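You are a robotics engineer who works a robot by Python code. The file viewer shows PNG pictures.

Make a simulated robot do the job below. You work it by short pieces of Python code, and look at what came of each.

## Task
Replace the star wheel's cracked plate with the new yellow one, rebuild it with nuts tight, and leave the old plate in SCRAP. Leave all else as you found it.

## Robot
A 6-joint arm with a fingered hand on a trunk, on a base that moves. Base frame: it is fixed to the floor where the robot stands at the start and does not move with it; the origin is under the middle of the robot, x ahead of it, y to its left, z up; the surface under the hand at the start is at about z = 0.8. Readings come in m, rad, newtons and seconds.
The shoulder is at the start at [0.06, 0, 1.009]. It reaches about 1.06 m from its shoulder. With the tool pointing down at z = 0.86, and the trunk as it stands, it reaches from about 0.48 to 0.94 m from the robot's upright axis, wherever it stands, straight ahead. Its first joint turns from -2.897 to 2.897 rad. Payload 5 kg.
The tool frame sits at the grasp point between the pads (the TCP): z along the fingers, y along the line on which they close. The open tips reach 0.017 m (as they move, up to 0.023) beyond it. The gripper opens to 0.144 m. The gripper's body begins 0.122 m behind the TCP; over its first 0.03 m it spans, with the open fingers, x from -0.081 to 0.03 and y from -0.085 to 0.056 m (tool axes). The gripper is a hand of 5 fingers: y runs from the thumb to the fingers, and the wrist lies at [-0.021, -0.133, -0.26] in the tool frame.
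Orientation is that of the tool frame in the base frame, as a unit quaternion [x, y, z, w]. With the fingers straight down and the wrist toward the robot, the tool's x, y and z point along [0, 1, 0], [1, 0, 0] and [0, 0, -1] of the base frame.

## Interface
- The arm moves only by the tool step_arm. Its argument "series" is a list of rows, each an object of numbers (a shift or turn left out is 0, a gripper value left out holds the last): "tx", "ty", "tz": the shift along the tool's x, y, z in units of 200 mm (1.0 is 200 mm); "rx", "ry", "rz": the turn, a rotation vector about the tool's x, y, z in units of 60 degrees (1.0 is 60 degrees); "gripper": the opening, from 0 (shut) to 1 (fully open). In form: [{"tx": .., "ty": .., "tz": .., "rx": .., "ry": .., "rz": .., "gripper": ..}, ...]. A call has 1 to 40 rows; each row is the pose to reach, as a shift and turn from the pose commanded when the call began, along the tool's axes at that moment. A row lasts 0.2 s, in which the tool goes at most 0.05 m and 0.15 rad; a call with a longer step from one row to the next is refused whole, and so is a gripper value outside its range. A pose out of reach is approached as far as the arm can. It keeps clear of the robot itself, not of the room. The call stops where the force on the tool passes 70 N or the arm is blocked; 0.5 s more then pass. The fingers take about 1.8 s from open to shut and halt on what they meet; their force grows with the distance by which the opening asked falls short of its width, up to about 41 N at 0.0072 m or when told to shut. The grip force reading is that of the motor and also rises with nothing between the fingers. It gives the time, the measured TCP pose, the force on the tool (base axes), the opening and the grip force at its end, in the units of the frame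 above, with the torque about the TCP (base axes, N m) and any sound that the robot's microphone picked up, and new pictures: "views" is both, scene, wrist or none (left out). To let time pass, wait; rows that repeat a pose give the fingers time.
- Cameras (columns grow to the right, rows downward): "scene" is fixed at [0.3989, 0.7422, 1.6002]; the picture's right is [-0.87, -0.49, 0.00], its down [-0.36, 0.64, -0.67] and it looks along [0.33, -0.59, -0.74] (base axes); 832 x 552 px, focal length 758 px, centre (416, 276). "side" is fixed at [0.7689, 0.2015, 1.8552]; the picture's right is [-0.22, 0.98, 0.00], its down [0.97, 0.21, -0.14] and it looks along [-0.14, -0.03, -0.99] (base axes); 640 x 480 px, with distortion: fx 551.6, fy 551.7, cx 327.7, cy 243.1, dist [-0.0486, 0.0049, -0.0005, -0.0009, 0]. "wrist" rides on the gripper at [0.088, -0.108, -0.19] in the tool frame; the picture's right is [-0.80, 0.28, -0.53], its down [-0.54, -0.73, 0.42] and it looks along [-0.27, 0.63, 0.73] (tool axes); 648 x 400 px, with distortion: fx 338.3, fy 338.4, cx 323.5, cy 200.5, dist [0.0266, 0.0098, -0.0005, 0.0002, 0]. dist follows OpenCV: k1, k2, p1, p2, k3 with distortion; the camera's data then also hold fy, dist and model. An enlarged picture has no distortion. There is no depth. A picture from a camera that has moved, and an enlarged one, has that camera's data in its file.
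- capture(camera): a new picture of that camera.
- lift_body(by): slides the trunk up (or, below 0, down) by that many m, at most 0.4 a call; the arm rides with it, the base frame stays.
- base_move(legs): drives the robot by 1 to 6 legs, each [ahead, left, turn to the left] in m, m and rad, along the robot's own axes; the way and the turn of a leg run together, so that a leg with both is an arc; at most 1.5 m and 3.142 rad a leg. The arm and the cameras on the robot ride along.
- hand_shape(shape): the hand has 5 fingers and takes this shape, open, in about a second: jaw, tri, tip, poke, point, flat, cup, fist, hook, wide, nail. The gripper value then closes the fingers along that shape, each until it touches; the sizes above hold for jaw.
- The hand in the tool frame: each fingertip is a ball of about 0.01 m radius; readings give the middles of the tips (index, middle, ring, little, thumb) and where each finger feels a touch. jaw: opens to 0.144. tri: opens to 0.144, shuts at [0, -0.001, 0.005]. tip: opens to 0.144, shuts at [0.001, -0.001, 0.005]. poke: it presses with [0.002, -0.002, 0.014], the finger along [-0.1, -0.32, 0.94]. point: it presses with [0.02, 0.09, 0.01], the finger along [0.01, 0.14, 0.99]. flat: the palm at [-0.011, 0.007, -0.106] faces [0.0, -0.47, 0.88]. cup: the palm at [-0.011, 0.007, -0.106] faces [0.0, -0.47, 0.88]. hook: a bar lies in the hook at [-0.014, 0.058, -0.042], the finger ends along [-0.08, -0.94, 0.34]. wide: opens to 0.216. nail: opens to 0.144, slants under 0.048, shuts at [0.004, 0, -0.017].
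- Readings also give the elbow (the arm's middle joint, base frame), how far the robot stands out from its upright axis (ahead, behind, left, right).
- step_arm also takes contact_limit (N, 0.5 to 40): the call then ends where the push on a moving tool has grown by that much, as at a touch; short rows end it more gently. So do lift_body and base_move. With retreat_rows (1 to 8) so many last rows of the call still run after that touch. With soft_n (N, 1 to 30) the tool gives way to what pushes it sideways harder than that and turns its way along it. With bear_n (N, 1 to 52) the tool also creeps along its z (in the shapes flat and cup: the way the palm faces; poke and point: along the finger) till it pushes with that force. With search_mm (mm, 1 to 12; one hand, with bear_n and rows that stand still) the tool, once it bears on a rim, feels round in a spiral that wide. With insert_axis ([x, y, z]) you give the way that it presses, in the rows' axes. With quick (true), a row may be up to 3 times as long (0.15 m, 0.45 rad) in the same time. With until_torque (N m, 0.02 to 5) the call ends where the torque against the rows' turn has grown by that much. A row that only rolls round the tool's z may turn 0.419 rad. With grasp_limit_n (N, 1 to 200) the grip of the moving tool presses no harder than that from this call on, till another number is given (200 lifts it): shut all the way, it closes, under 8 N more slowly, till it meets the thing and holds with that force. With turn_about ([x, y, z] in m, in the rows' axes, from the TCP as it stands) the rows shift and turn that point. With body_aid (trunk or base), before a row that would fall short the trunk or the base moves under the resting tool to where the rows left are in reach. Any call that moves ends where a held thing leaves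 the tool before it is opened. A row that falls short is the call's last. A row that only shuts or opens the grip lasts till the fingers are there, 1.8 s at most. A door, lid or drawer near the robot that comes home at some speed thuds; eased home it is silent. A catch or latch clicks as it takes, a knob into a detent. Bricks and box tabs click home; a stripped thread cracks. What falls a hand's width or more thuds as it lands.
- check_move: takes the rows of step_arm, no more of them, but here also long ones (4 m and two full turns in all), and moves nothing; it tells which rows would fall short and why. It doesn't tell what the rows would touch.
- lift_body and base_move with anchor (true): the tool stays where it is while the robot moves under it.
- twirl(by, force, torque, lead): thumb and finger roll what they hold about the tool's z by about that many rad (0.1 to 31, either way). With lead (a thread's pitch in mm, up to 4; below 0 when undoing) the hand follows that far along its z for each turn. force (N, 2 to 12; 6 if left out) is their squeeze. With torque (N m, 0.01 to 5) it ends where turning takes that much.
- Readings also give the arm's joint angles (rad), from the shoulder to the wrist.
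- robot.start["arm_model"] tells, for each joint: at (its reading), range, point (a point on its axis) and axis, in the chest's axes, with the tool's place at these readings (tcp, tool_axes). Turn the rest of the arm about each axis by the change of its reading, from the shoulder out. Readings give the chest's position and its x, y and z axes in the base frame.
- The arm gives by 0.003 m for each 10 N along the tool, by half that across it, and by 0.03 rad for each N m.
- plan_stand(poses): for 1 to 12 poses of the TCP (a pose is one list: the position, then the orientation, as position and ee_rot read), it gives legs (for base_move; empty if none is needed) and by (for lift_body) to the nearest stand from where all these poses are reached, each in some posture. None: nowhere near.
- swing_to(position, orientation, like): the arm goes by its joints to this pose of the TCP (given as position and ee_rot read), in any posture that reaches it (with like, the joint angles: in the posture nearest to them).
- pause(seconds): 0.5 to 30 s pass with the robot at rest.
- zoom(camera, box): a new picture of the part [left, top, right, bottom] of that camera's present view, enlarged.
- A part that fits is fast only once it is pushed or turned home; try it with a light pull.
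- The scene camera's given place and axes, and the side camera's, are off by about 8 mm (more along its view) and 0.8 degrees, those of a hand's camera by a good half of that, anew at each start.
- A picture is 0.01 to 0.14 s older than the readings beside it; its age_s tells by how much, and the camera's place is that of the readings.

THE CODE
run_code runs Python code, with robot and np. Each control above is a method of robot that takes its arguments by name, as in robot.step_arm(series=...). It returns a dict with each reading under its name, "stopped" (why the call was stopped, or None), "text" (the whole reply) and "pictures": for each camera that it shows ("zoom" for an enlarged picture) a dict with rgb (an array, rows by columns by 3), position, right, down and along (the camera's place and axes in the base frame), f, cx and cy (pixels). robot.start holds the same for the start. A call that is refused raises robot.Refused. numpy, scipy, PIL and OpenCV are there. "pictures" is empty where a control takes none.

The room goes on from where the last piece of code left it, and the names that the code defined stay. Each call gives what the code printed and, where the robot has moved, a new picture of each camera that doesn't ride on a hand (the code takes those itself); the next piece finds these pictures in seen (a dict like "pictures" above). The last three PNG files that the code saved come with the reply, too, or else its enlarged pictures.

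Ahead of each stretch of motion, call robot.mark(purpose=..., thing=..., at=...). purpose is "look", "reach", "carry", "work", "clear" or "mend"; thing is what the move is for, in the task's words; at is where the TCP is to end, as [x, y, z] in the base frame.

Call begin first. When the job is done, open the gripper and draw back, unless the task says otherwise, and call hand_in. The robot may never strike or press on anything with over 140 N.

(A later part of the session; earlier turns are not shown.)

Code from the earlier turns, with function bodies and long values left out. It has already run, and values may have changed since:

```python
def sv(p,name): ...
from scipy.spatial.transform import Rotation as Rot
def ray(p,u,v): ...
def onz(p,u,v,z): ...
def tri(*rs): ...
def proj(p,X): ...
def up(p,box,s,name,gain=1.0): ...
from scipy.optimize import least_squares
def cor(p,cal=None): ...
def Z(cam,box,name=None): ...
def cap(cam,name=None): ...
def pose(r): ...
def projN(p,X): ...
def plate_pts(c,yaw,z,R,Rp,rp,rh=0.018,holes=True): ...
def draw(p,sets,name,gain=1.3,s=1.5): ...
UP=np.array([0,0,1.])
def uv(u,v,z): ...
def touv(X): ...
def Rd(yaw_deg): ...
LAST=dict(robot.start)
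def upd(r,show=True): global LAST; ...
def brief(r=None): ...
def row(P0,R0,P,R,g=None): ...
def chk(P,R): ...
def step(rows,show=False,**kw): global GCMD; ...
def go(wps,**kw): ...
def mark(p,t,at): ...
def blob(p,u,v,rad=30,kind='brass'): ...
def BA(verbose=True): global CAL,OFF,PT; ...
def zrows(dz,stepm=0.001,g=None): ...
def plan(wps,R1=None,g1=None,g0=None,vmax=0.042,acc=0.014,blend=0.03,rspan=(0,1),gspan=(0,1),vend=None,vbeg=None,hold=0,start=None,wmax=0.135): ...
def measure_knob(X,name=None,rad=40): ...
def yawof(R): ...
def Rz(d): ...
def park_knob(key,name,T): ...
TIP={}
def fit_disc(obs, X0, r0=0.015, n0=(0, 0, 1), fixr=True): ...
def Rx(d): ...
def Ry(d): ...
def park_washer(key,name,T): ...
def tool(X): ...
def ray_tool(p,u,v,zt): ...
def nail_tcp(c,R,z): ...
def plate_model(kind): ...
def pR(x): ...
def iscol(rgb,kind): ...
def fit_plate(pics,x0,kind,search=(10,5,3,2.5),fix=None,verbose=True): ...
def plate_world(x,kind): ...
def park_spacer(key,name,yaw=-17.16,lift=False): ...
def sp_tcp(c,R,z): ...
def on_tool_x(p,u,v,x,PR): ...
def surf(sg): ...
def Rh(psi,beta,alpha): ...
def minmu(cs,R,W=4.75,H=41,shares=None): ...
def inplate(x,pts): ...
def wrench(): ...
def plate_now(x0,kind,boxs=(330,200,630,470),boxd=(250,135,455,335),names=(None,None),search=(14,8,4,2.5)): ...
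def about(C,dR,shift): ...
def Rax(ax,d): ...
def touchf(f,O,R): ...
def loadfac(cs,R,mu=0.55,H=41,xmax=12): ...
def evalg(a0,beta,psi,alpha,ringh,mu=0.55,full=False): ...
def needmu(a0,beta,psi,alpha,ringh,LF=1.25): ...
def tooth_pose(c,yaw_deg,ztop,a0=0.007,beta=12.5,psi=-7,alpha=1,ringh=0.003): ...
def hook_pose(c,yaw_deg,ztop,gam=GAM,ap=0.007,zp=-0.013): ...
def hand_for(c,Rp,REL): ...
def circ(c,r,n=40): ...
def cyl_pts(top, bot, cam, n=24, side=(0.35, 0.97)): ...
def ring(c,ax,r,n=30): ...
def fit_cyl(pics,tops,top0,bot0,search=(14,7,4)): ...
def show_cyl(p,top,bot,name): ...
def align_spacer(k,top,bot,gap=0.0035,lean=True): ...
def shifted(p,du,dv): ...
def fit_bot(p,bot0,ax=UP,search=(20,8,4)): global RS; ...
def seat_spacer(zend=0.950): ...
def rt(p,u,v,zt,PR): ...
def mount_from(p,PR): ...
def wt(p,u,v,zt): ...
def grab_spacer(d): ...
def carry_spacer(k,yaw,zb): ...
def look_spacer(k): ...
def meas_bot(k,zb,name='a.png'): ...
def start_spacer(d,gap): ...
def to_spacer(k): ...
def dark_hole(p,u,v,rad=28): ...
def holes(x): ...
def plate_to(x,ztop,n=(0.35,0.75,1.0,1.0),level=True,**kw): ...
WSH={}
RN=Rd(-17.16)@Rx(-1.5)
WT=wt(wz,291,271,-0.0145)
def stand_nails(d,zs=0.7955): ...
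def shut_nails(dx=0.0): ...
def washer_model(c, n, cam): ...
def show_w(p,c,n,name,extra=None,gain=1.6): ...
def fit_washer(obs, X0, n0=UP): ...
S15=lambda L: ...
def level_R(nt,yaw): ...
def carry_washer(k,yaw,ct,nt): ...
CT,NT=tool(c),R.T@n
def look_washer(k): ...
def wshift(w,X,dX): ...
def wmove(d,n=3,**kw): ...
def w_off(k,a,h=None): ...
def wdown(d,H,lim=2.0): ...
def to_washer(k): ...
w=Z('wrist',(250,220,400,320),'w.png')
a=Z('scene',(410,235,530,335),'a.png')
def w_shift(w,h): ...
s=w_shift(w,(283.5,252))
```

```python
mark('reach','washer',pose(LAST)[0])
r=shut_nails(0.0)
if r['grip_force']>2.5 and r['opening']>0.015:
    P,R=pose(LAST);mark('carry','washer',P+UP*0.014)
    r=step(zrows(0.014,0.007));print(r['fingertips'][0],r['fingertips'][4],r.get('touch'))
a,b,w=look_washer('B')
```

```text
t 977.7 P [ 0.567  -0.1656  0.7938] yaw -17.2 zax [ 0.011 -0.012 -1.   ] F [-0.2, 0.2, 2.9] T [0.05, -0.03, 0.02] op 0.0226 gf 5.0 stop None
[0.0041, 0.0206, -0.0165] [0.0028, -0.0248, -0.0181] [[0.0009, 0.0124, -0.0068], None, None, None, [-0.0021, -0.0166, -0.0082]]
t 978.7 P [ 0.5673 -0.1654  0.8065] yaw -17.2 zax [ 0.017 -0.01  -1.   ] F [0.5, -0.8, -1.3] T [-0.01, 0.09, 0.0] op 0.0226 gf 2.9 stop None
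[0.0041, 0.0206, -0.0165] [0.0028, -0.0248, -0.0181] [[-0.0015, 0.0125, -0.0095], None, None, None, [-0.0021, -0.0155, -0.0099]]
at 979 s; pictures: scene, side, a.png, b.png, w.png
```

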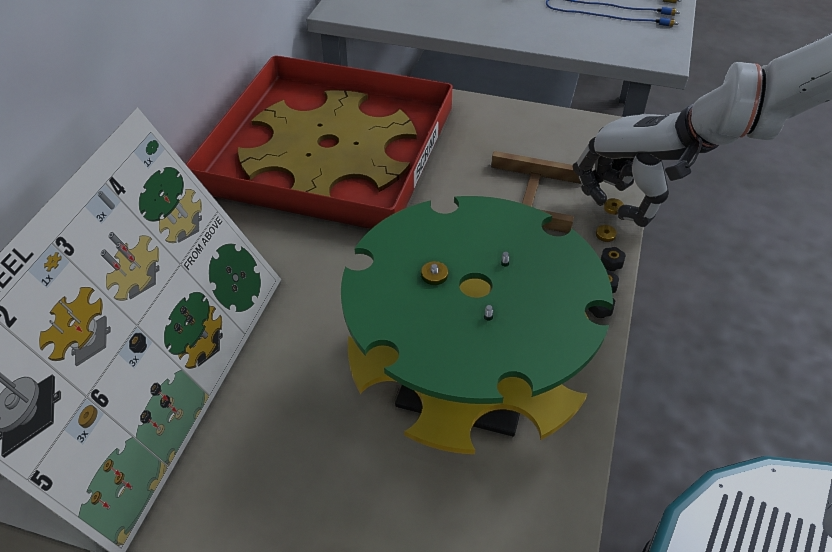

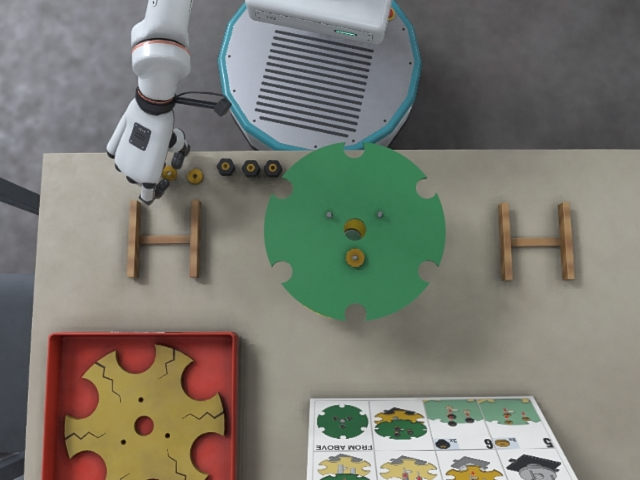

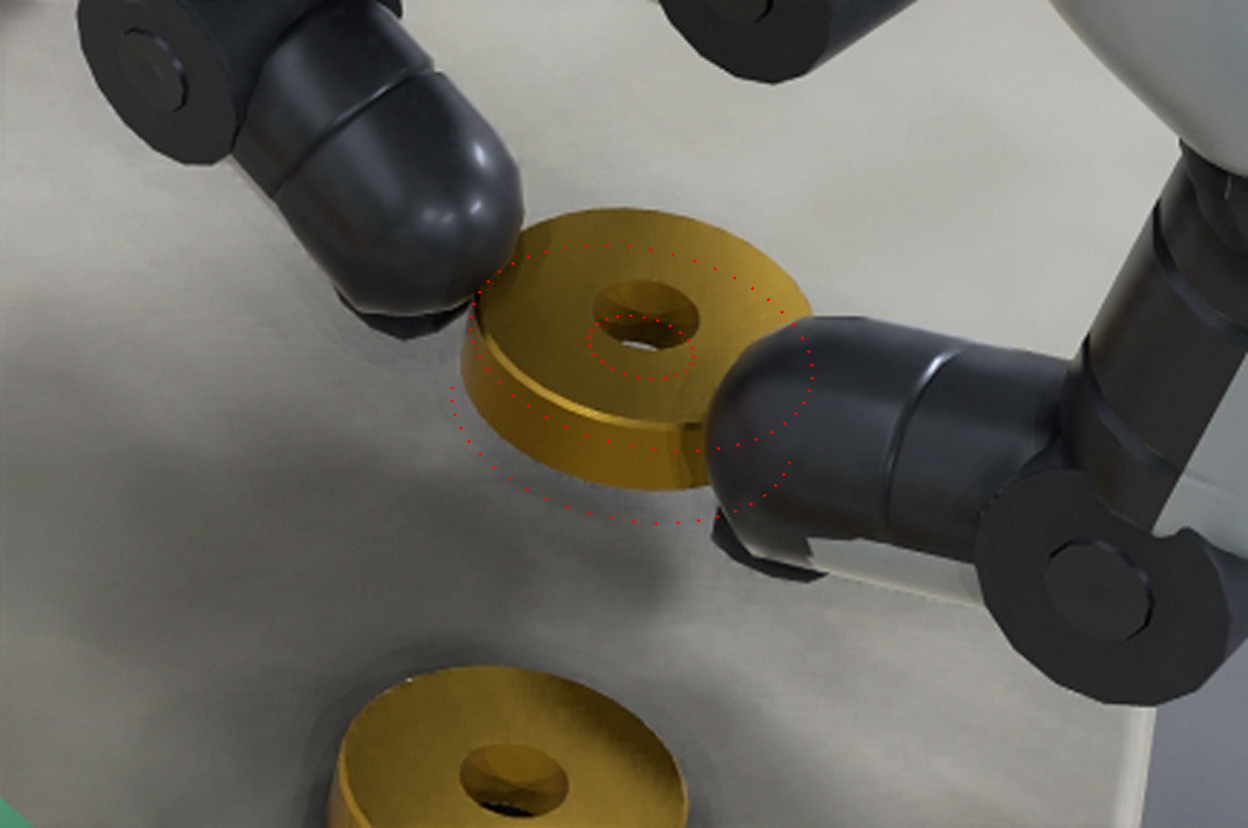

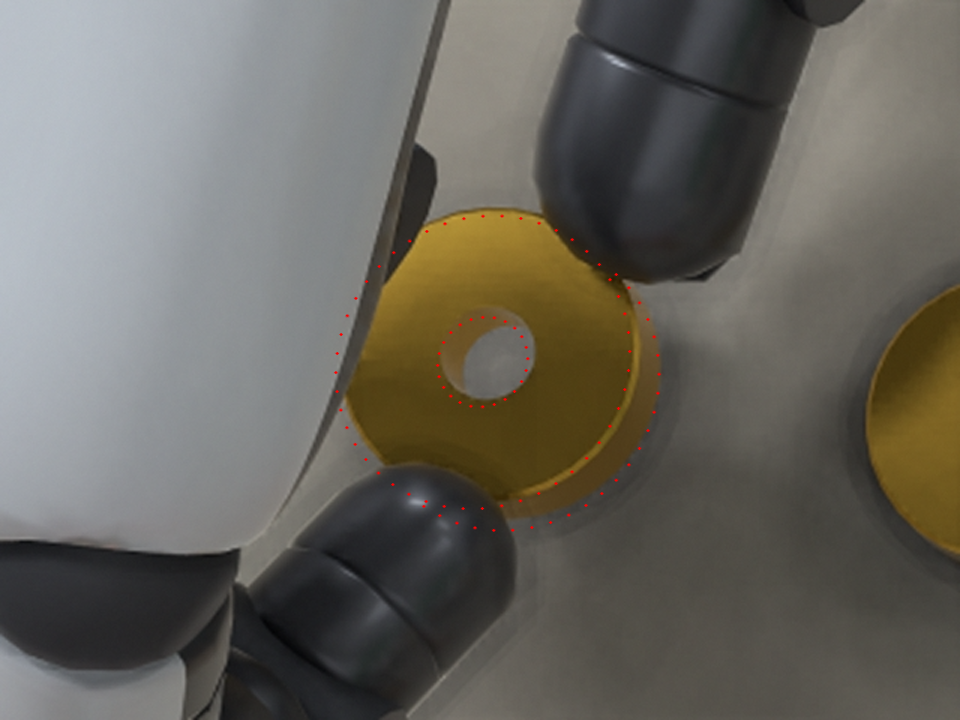

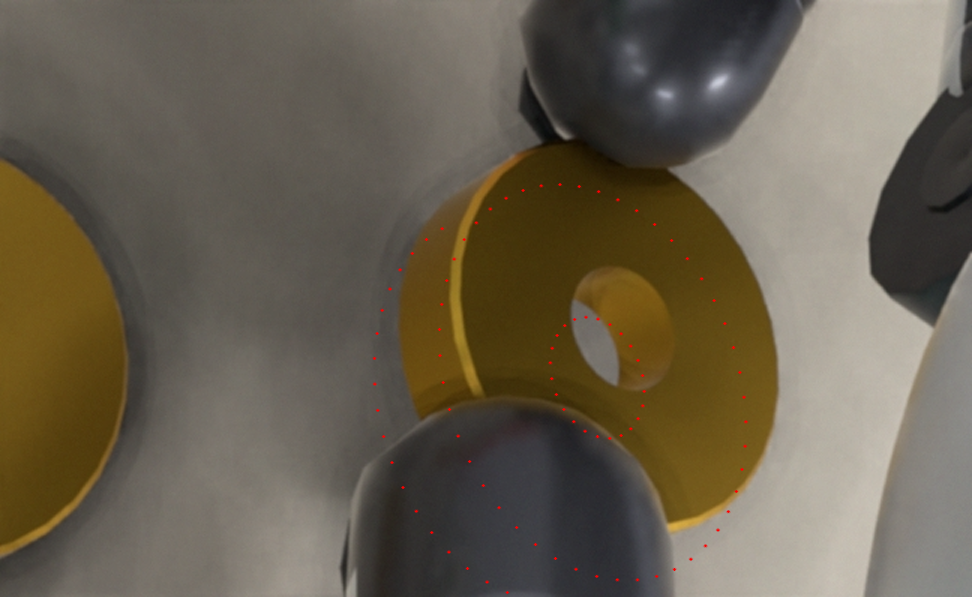

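```python
P,R=pose(LAST)
obs=[(a,[(S15([(530,228),(580,211),(630,208),(700,222),(760,255),(805,305),(490,348),(530,385),(590,412),(660,424)]),0.0146,0),(S15([(593,308),(615,284),(645,280),(685,296),(699,320),(680,344),(645,347),(605,332)]),0.0046,0),(S15([(462,365),(490,420),(560,468),(650,490)]),0.015,0.0073)],False),
 (b,[(S15([(425,226),(490,209),(540,215),(636,320),(634,385),(590,462),(540,490),(348,405),(383,462)]),0.0147,0),(S15([(441,358),(460,318),(495,309),(528,328),(535,355),(520,388),(485,400),(452,385)]),0.0046,0),(S15([(660,365),(645,430),(590,488),(530,513)]),0.015,0.0073)],False),
 (w,[(S15([(490,178),(462,235),(455,300),(465,360),(690,182),(740,245),(770,315),(778,385),(762,455),(720,510)]),0.0147,0),(S15([(571,305),(585,274),(612,266),(655,285),(675,335),(662,378),(635,390),(595,370)]),0.0046,0),(S15([(399,320),(412,245),(450,195),(410,395)]),0.015,0.0073)],True)]
c,n=fit_washer(obs,P+R@CT)
CT,NT=tool(c),R.T@n
# it drooped a little further on the way last time
NT=Rot.from_rotvec([0,np.radians(1.5),0]).apply(NT);print(NT)
r=carry_washer('B',12.84,CT,NT);print(r['fingertips'][0],r['fingertips'][4],r.get('touch'))
a,b,w=look_washer('B');d=w_off('B',a)
```

```text
c [ 0.5624 -0.1675  0.8237] n [ 0.028 -0.012  1.   ] res 0.17 off [-5.5 14.3] tool [-0.0035 -0.0037 -0.0173] tilt in tool [-0.4  2.8]
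[-0.03322638  0.04917333 -0.99823744]
t 983.6 P [0.5929 0.2482 0.9865] yaw 12.6 zax [ 0.051 -0.02  -0.999] F [0.0, 0.3, -0.5] T [0.02, 0.0, 0.01] op 0.0211 gf 3.1 stop None
[0.0041, 0.0204, -0.0146] [0.0028, -0.0253, -0.0171] [[-0.0021, 0.0131, -0.009], None, None, None, [-0.0012, -0.0163, -0.0085]]
by hand [ 1.4  1.3 16.5] scene [ 2.1  2.7 16.5] h [612. 339.]
at 984 s; pictures: scene, side, a.png, b.png, w.png
```

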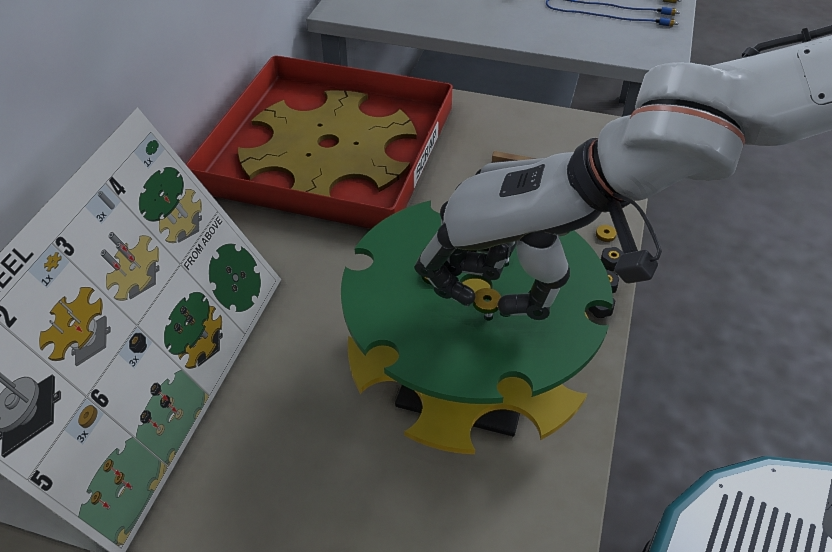

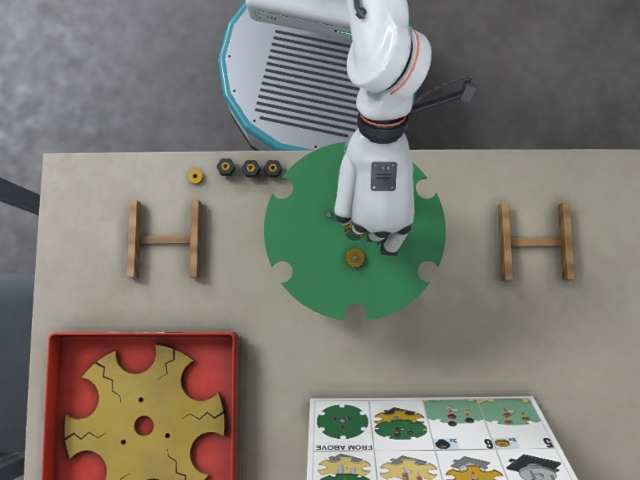

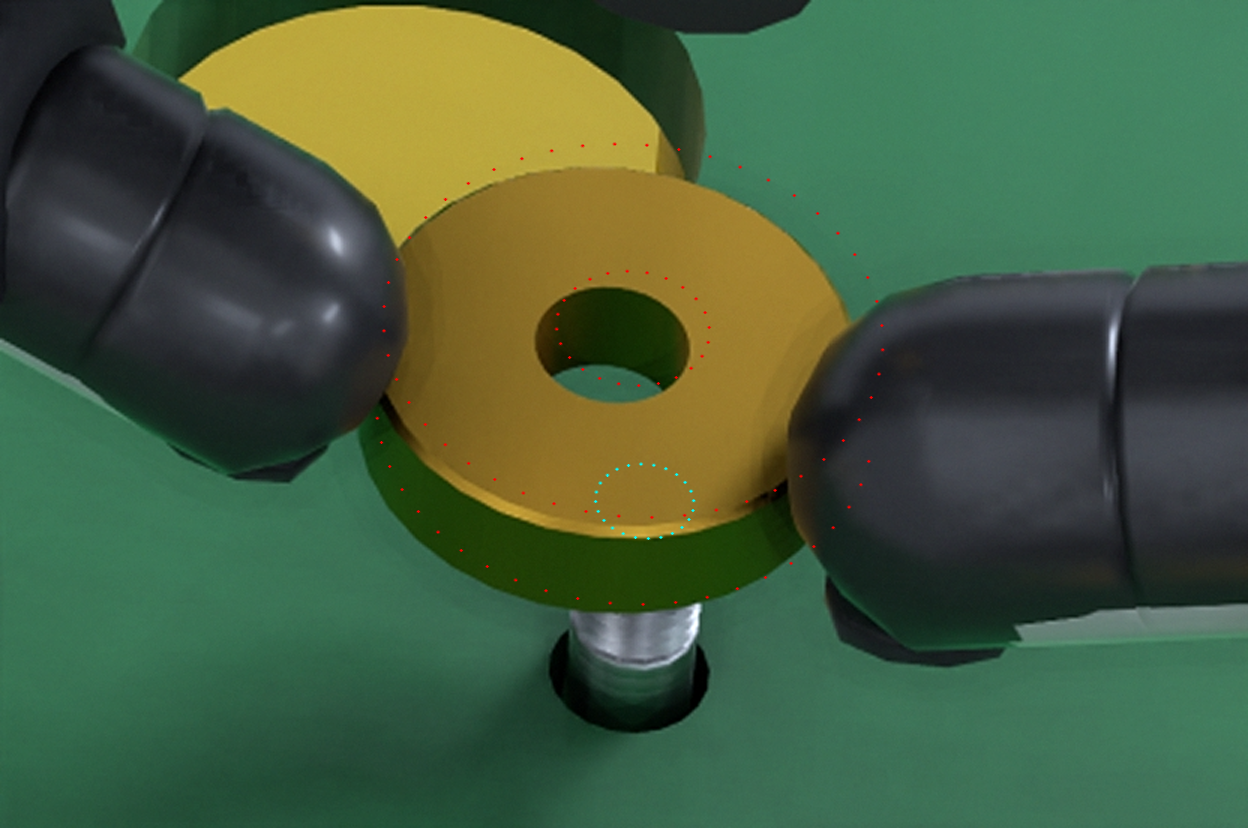

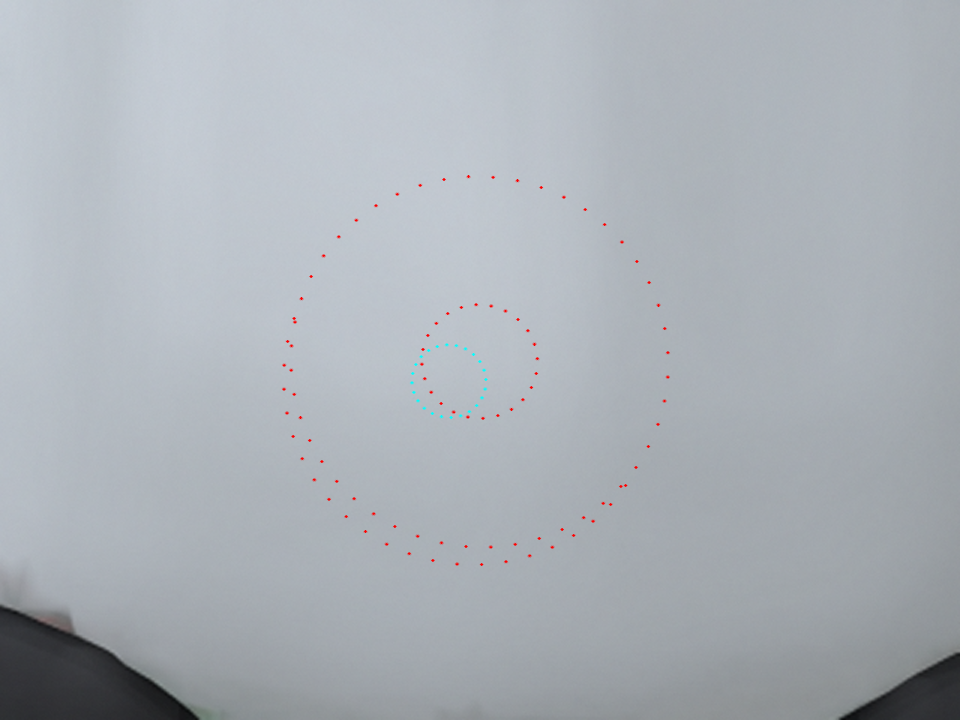

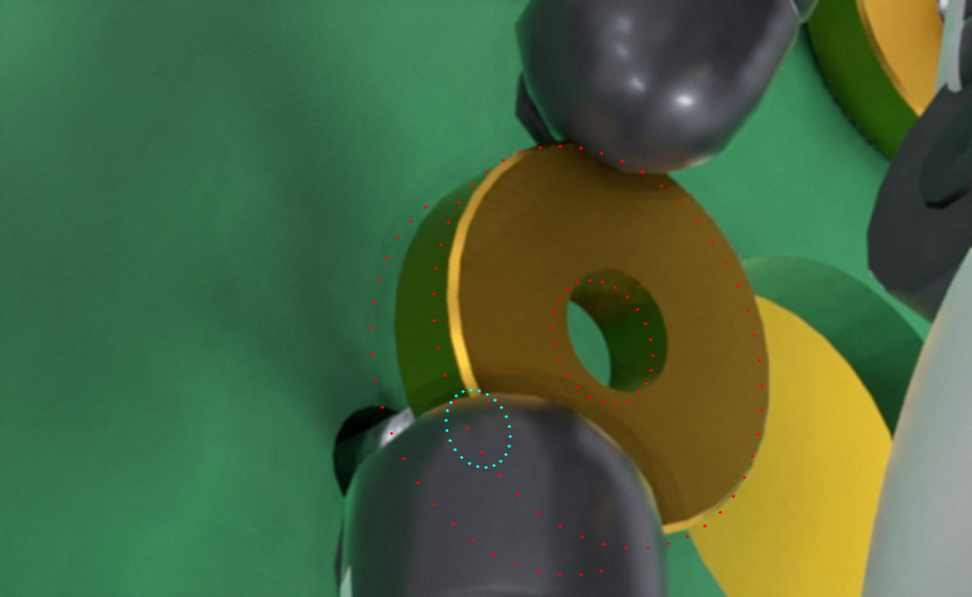

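```python
def rel_tri(k,a,w,pha,rimw,ha,hw):
    ph=onz(cor(a),*S15(pha),0.9718);q=cor(w)
    def f(s): return np.array([np.linalg.norm(onz(q,u-s[0],v-s[1],0.9718)-ph)-0.005 for u,v in S15(rimw)])*1000
    s=least_squares(f,[5.,-10.]).x
    X,e=tri(ray(cor(a),*S15(ha)),ray(q,*(S15(hw)-s)))
    print('plate hole',((ph-TIP[k])*1000).round(1),'shift',s.round(1),'res',f(s).round(2),'tri',((X-TIP[k])*1000).round(1),np.round(e,4));return X
X=rel_tri('B',a,w,(629.5,673),[(334,455),(340,428),(356,412),(380,406),(338,480),(345,495)],(612.5,345),(617,330))
P,R=pose(LAST)
for dz in (0.013,0.015,0.0165): print(((onz(cor(a),*S15((612.5,345)),TIP['B'][2]+dz)-TIP['B'])*1000).round(1))
```

```text
plate hole [ -0.5   0.7 -15.4] shift [18.5 -8.2] res [ 0.03  0.1  -0.02 -0.09 -0.03 -0.09] tri [ 2.7  1.  13.8] [0.0001 0.0001]
[ 3.   0.2 13. ]
[ 2.4  1.9 15. ]
[ 1.9  3.1 16.5]
at 984 s; pictures: none, as the robot has not moved
```

```python
mark('carry','washer',np.r_[P[:2]+[-0.0026,-0.0012],0.965])
CT=tool(TIP['B']+np.array([0.0026,0.0012,0.014]))
r=wmove([-0.0026,-0.0012,-0.004])
a,b,w=look_washer('B');d=w_off('B',a)
show_w(b,P,UP,'b.png') if False else None
```

```text
t 984.5 P [0.5908 0.2465 0.9827] yaw 12.6 zax [ 0.051 -0.02  -0.999] F [-0.3, 0.7, -0.8] T [-0.02, -0.01, 0.05] op 0.0211 gf 2.9 stop None
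by hand [ 0.5 -0.5 10.2] scene [ 0.8 -2.1 10.2] h [640. 308.]
at 985 s; pictures: scene, side, a.png, b.png, w.png
```

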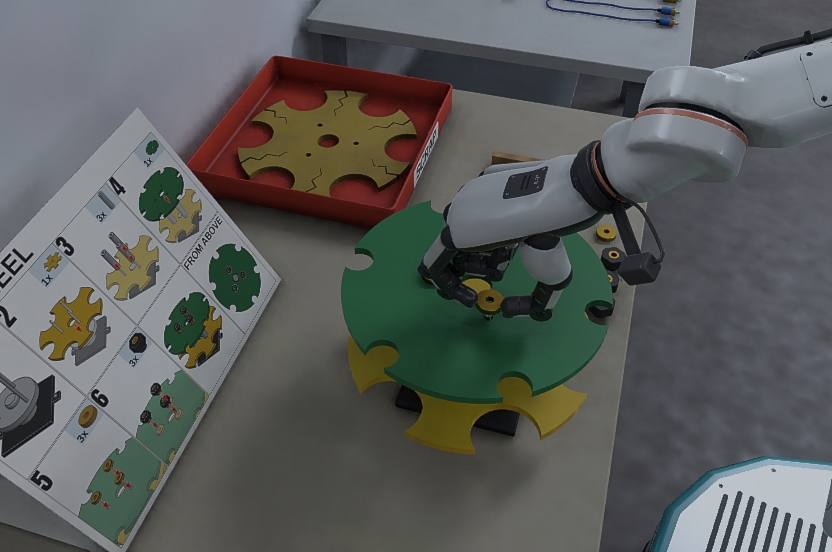

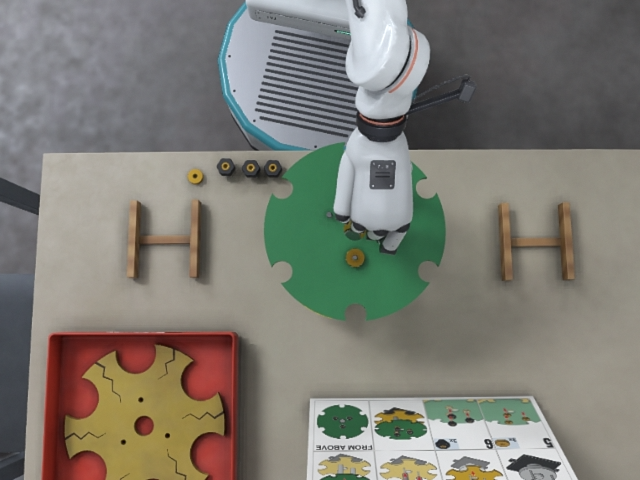

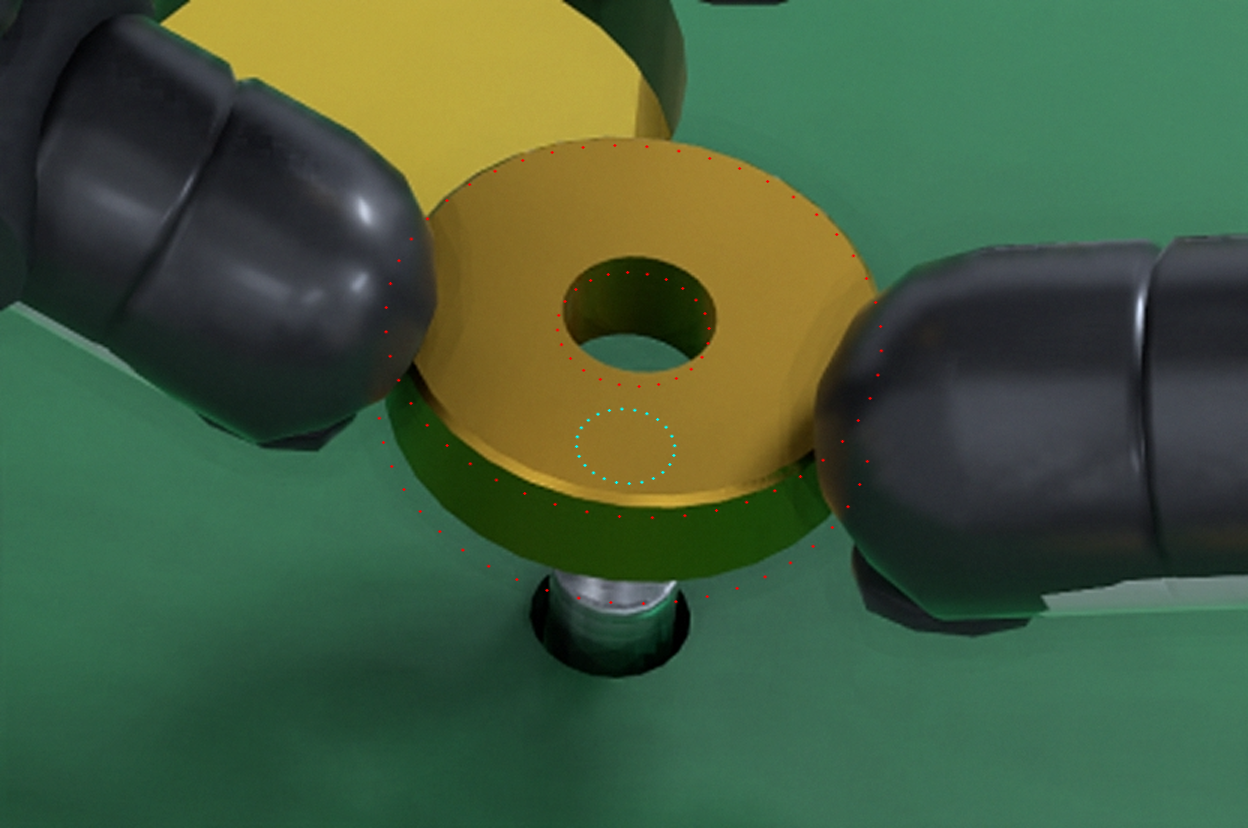

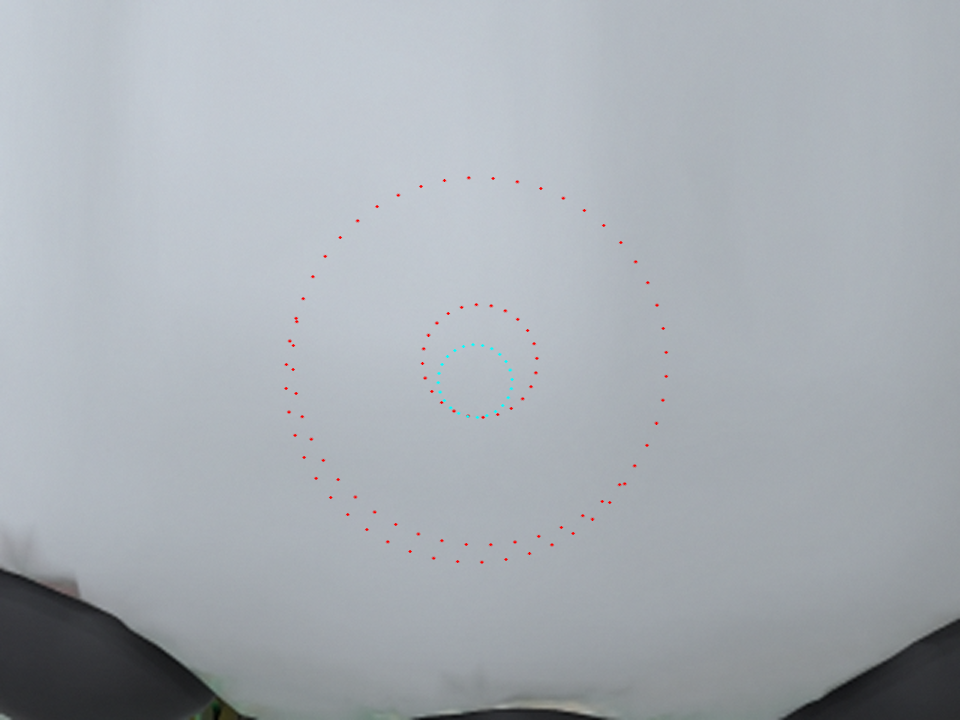

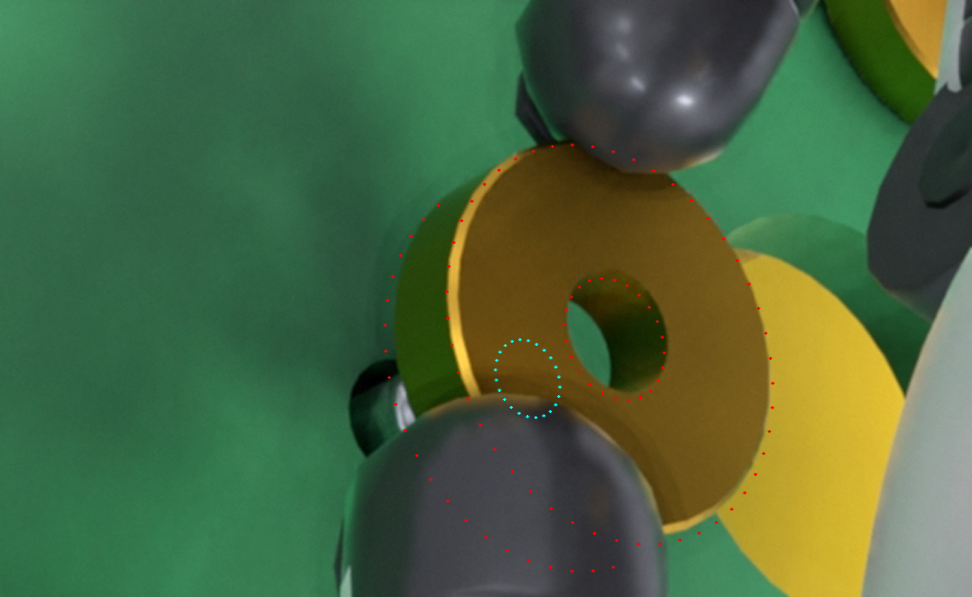

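```python
X=rel_tri('B',a,w,(610,619),[(349,408),(355,382),(372,365),(394,360),(354,436),(366,455)],(640,314),(617,330))
off=X-TIP['B']
dz=np.clip(off[2],0.009,0.012);off=onz(cor(a),*S15((640,314)),TIP['B'][2]+(dz+0.0102)/2)-TIP['B'];print(off*1000)
r=wdown((-off[0]*0.9,-off[1]*0.9),off[2]+0.0068)
a,b,w=look_washer('B');sv(a,'b.png')
```

```text
plate hole [ -0.5   0.8 -15.4] shift [-1.3 -7. ] res [ 0.07  0.09 -0.04 -0.13  0.02 -0.18] tri [ 0.1 -0.7 11.1] [0.0003 0.0003]
[ 0.4529959  -1.34141223 10.66069157]
t 987.3 P [0.5911 0.2479 0.9652] yaw 12.6 zax [ 0.051 -0.02  -0.999] F [0.0, -0.5, -0.5] T [0.04, -0.05, 0.0] op 0.0211 gf 2.7 stop None
[0.0041, 0.0204, -0.0146] [0.0028, -0.0253, -0.0171] [[-0.0018, 0.0131, -0.0084], None, None, None, [-0.0009, -0.0166, -0.0096]]
at 987 s; pictures: scene, side, a.png, w.png, b.png
```

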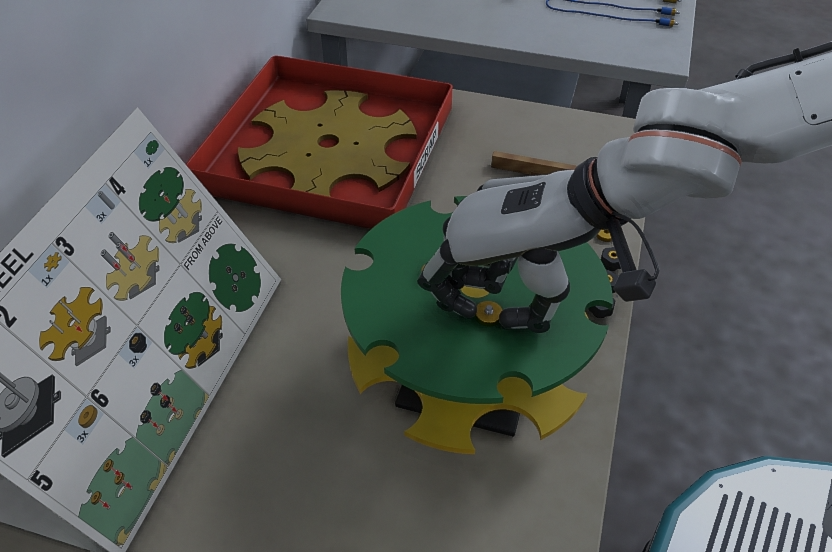

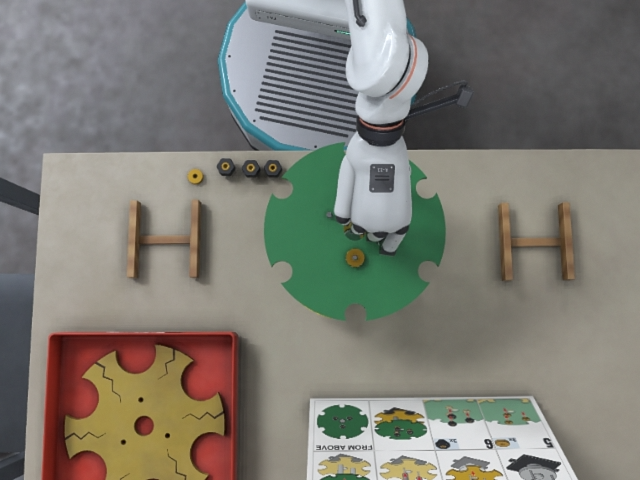

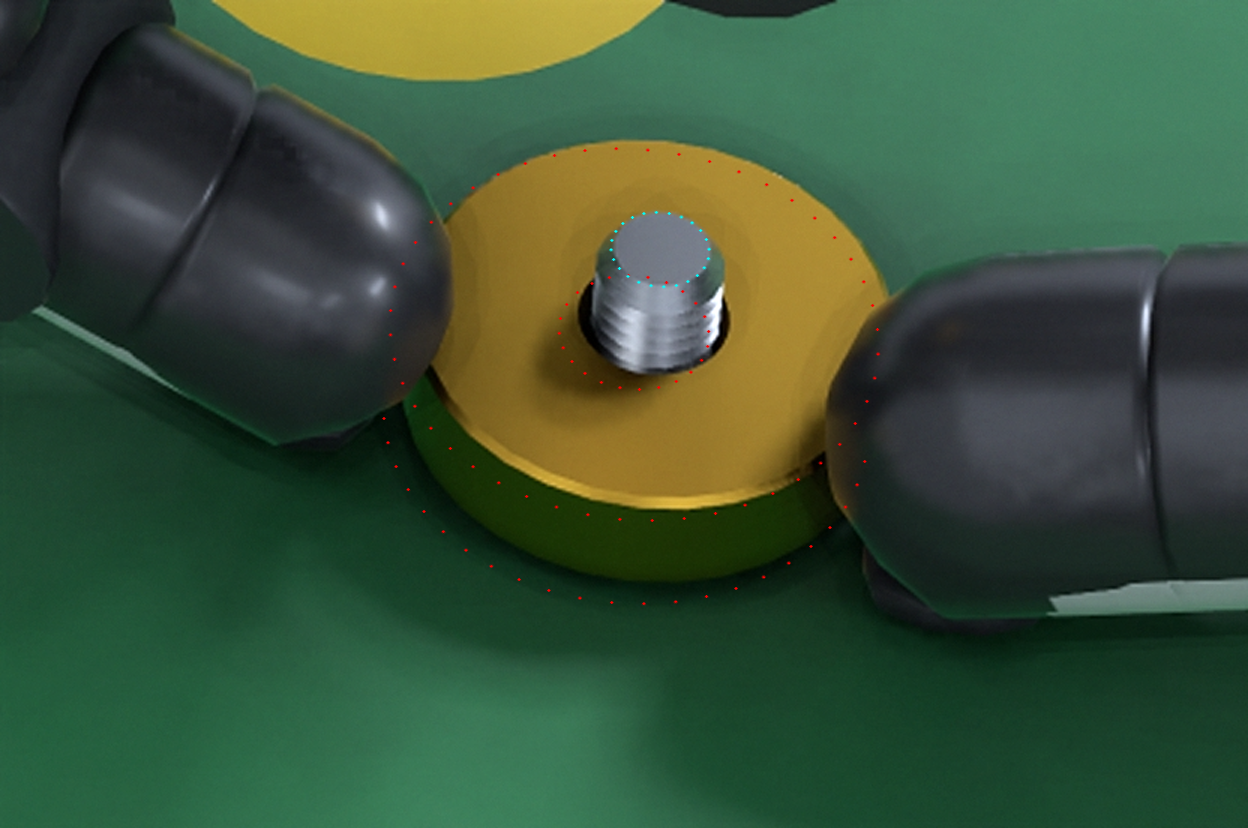

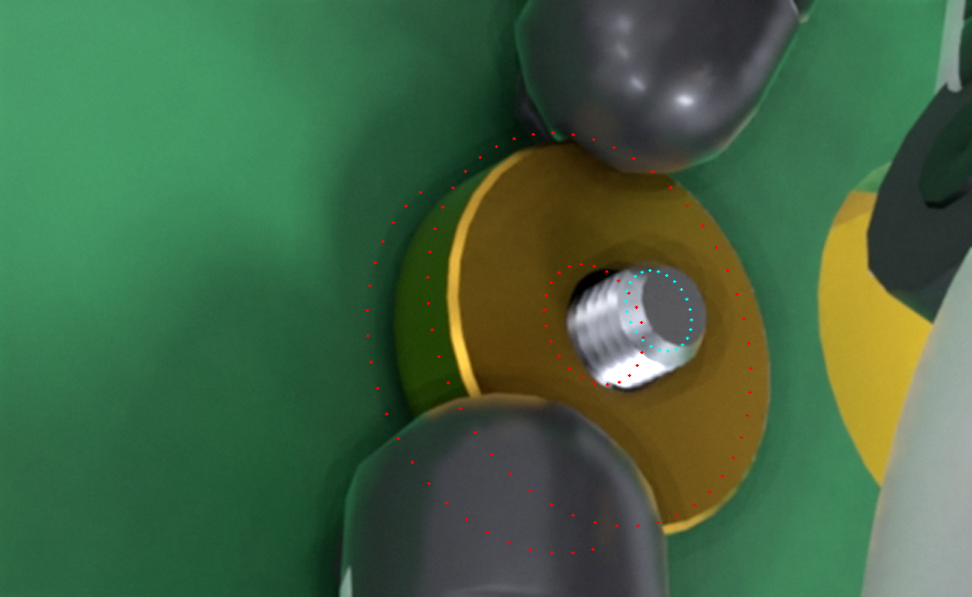

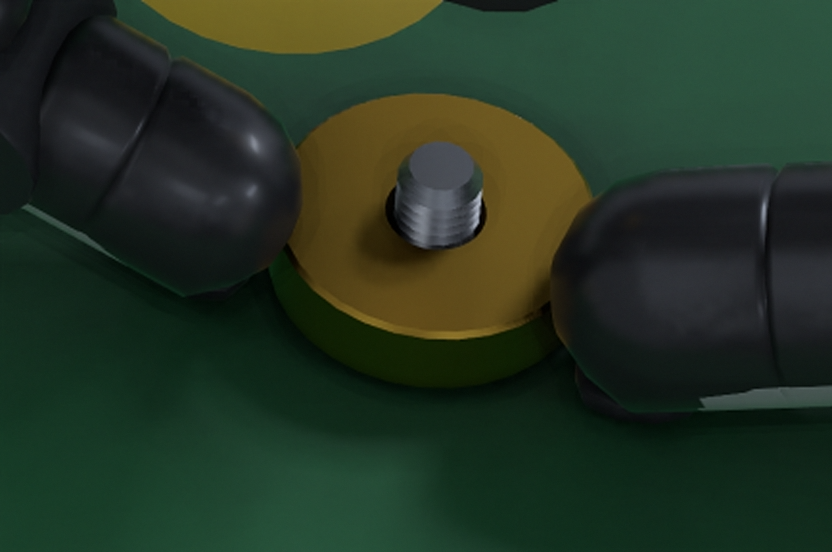

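```python
b=Z('side',(170,150,250,220),'b.png')
q=cor(cap('side'));T=nail_tcp(WSH['A']+np.array([0.0012,-0.0008,0]),RN,0.7945)
for px in ((191.3,200),(198.5,200)):
    X=onz(q,*px,0.826);print(touv(X),(RN.T@(X-T)).round(3))
r=to_washer('A')
w=Z('wrist',(250,220,400,320),'w.png');a=Z('scene',(540,160,680,270),'a.png')
```

```text
[ 0.5661 -0.2414  0.826 ] [ 0.021  0.043 -0.03 ]
[ 0.5663 -0.2275  0.826 ] [ 0.033  0.036 -0.031]
t 988.8 P [0.5905 0.248  0.9653] yaw 12.6 zax [ 0.049 -0.022 -0.999] F [0.0, 0.4, 0.9] T [-0.02, 0.04, 0.03] op 0.0425 gf 0.0 stop None
t 992.8 P [ 0.5578 -0.1182  0.8233] yaw -16.8 zax [ 0.026 -0.008 -1.   ] F [-0.1, 0.0, -1.0] T [0.01, -0.01, 0.02] op 0.043 gf 0.1 stop None
at 993 s; pictures: scene, side, b.png, w.png, a.png
```

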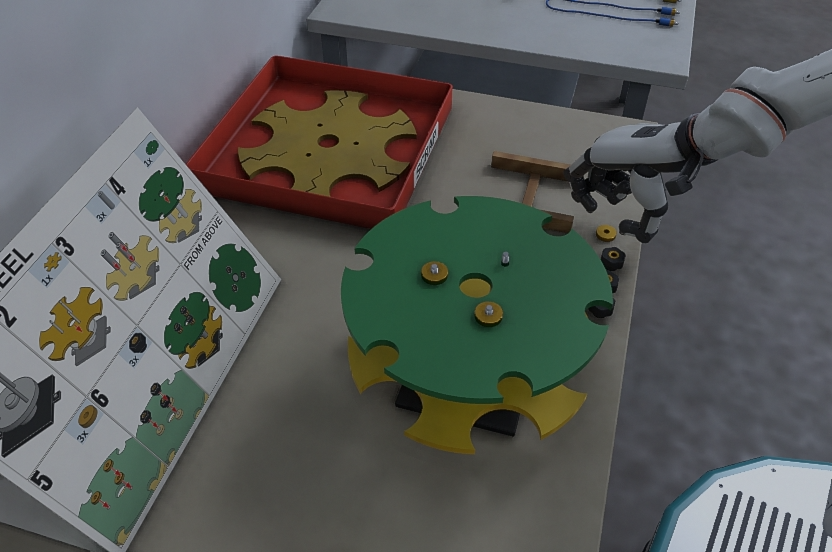

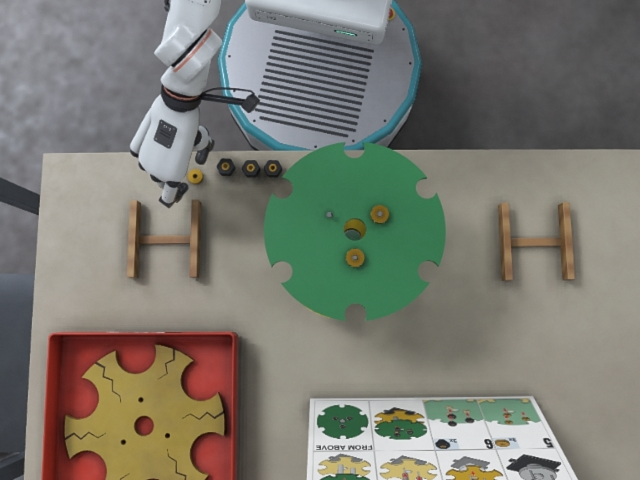

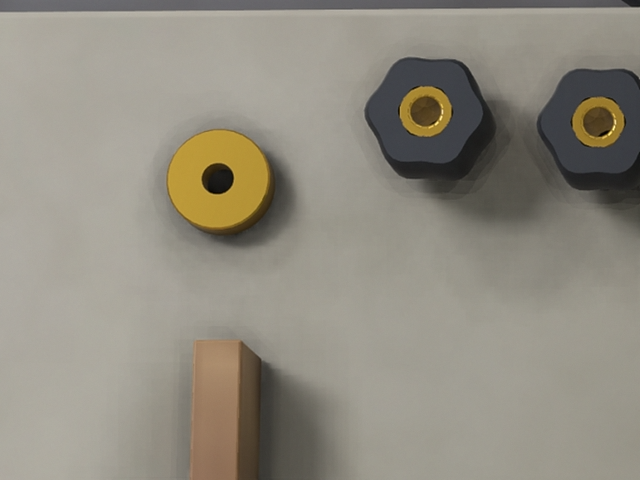

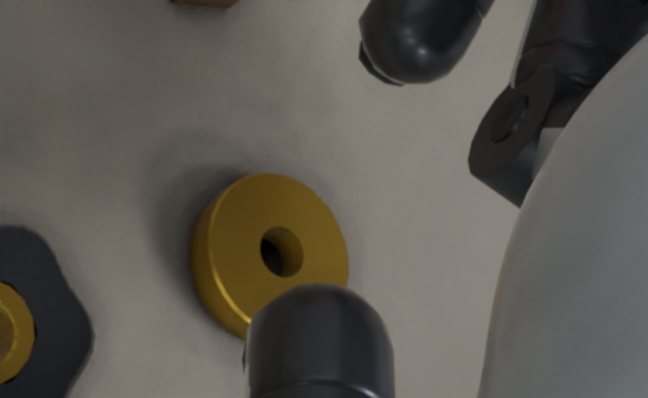

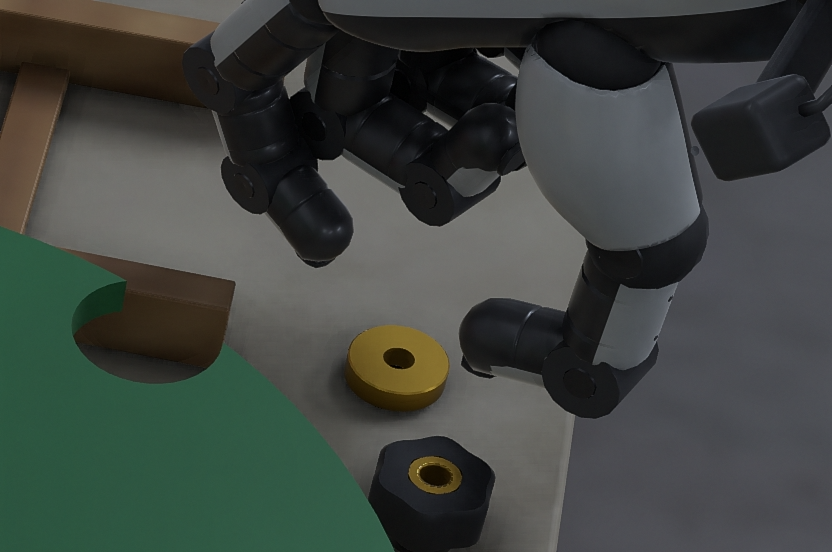

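```python
b=Z('side',(145,160,225,220),'b.png');w2=Z('wrist',(270,170,420,280),'w.png')
P,R=pose(LAST)
for px in ((242,180),(203,75)):
    for xt in (0.015,0.018,0.021): print(px,on_tool_x(a,*px,xt,(P,R)))
```

```text
(242, 180) [ 0.015   0.0523 -0.0324]
(242, 180) [ 0.018   0.0506 -0.0354]
(242, 180) [ 0.021   0.0489 -0.0384]
(203, 75) [ 0.015   0.0727 -0.0598]
(203, 75) [ 0.018   0.0709 -0.0627]
(203, 75) [ 0.021   0.0691 -0.0656]
at 993 s; pictures: b.png, w.png
```

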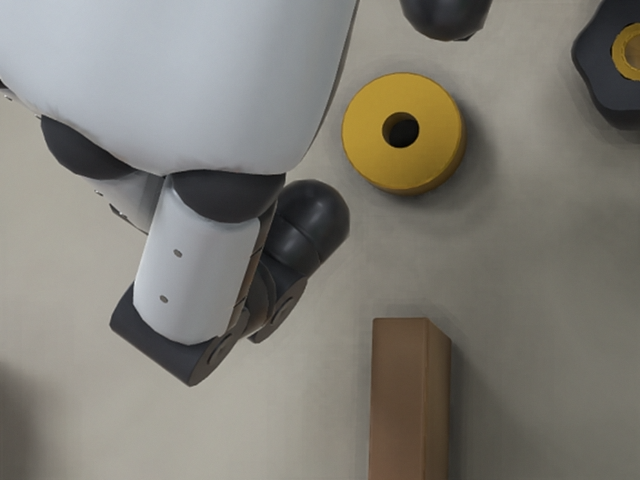

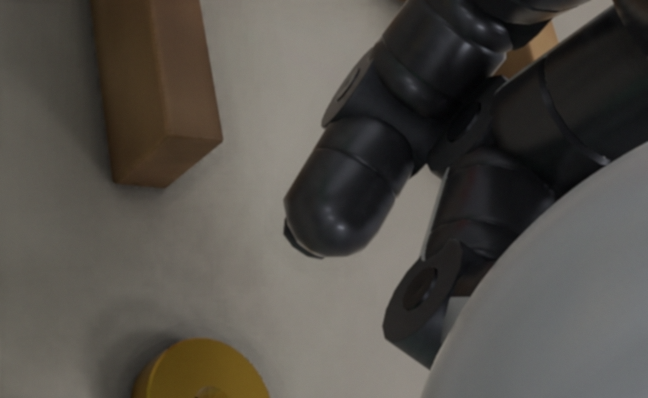

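```python
K,e=tri(ray(cor(a),242,180),ray(cor(b),281,311));print('knuckle face',tool(K),touv(K),e)
Cn,e=tri(ray(cor(a),235,282),ray(cor(b),428,318));print('corner left',tool(Cn),touv(Cn),e)
Cr=onz(cor(b),373,319,Cn[2]);print('corner right',tool(Cr),touv(Cr))
K2=onz(cor(b),307,279,K[2]-0.003);print('knuckle rim',tool(K2),touv(K2))
s=w_shift(w,(282,251.5))
```

```text
knuckle face [ 0.0113  0.0545 -0.0287] [ 0.5698 -0.2559  0.8535] [np.float64(2.3484681890843707e-05), np.float64(2.348468189084274e-05)]
corner left [ 0.037   0.0363 -0.0161] [ 0.5671 -0.2248  0.8404] [np.float64(0.0018502287239044156), np.float64(0.0018502287239042653)]
corner right [ 0.027   0.0443 -0.0159] [ 0.569  -0.2374  0.8404]
knuckle rim [ 0.0116  0.0446 -0.026 ] [ 0.5614 -0.2508  0.8505]
now [-0.0015 -0.0022  0.0135] shift [ 0.0012 -0.0014  0.0002]
at 993 s; pictures: none, as the robot has not moved
```

```python
r,wz=stand_nails((s[0]+0.0002,s[1]),zs=0.7945)
```

```text
t 995.2 P [ 0.558  -0.1176  0.7969] yaw -17.2 zax [ 0.022 -0.009 -1.   ] F [-0.7, 0.0, -0.9] T [-0.01, 0.03, -0.01] op 0.043 gf 0.2 stop None
t 996.4 P [ 0.5583 -0.1176  0.7938] yaw -17.4 zax [ 0.02 -0.01 -1.  ] F [-0.3, -0.3, 5.4] T [0.01, 0.0, -0.04] op 0.043 gf 0.0 stop None
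[288.23769891 267.96210218] [-0.0023  0.0001 -0.0145] [0.0022, 0.0316, -0.0174] [0.0022, -0.0318, -0.0177] [[0.0082, 0.026, -0.0058], None, None, None, [0.0021, -0.0321, -0.0068]]
at 996 s; pictures: scene, side, w.png
```

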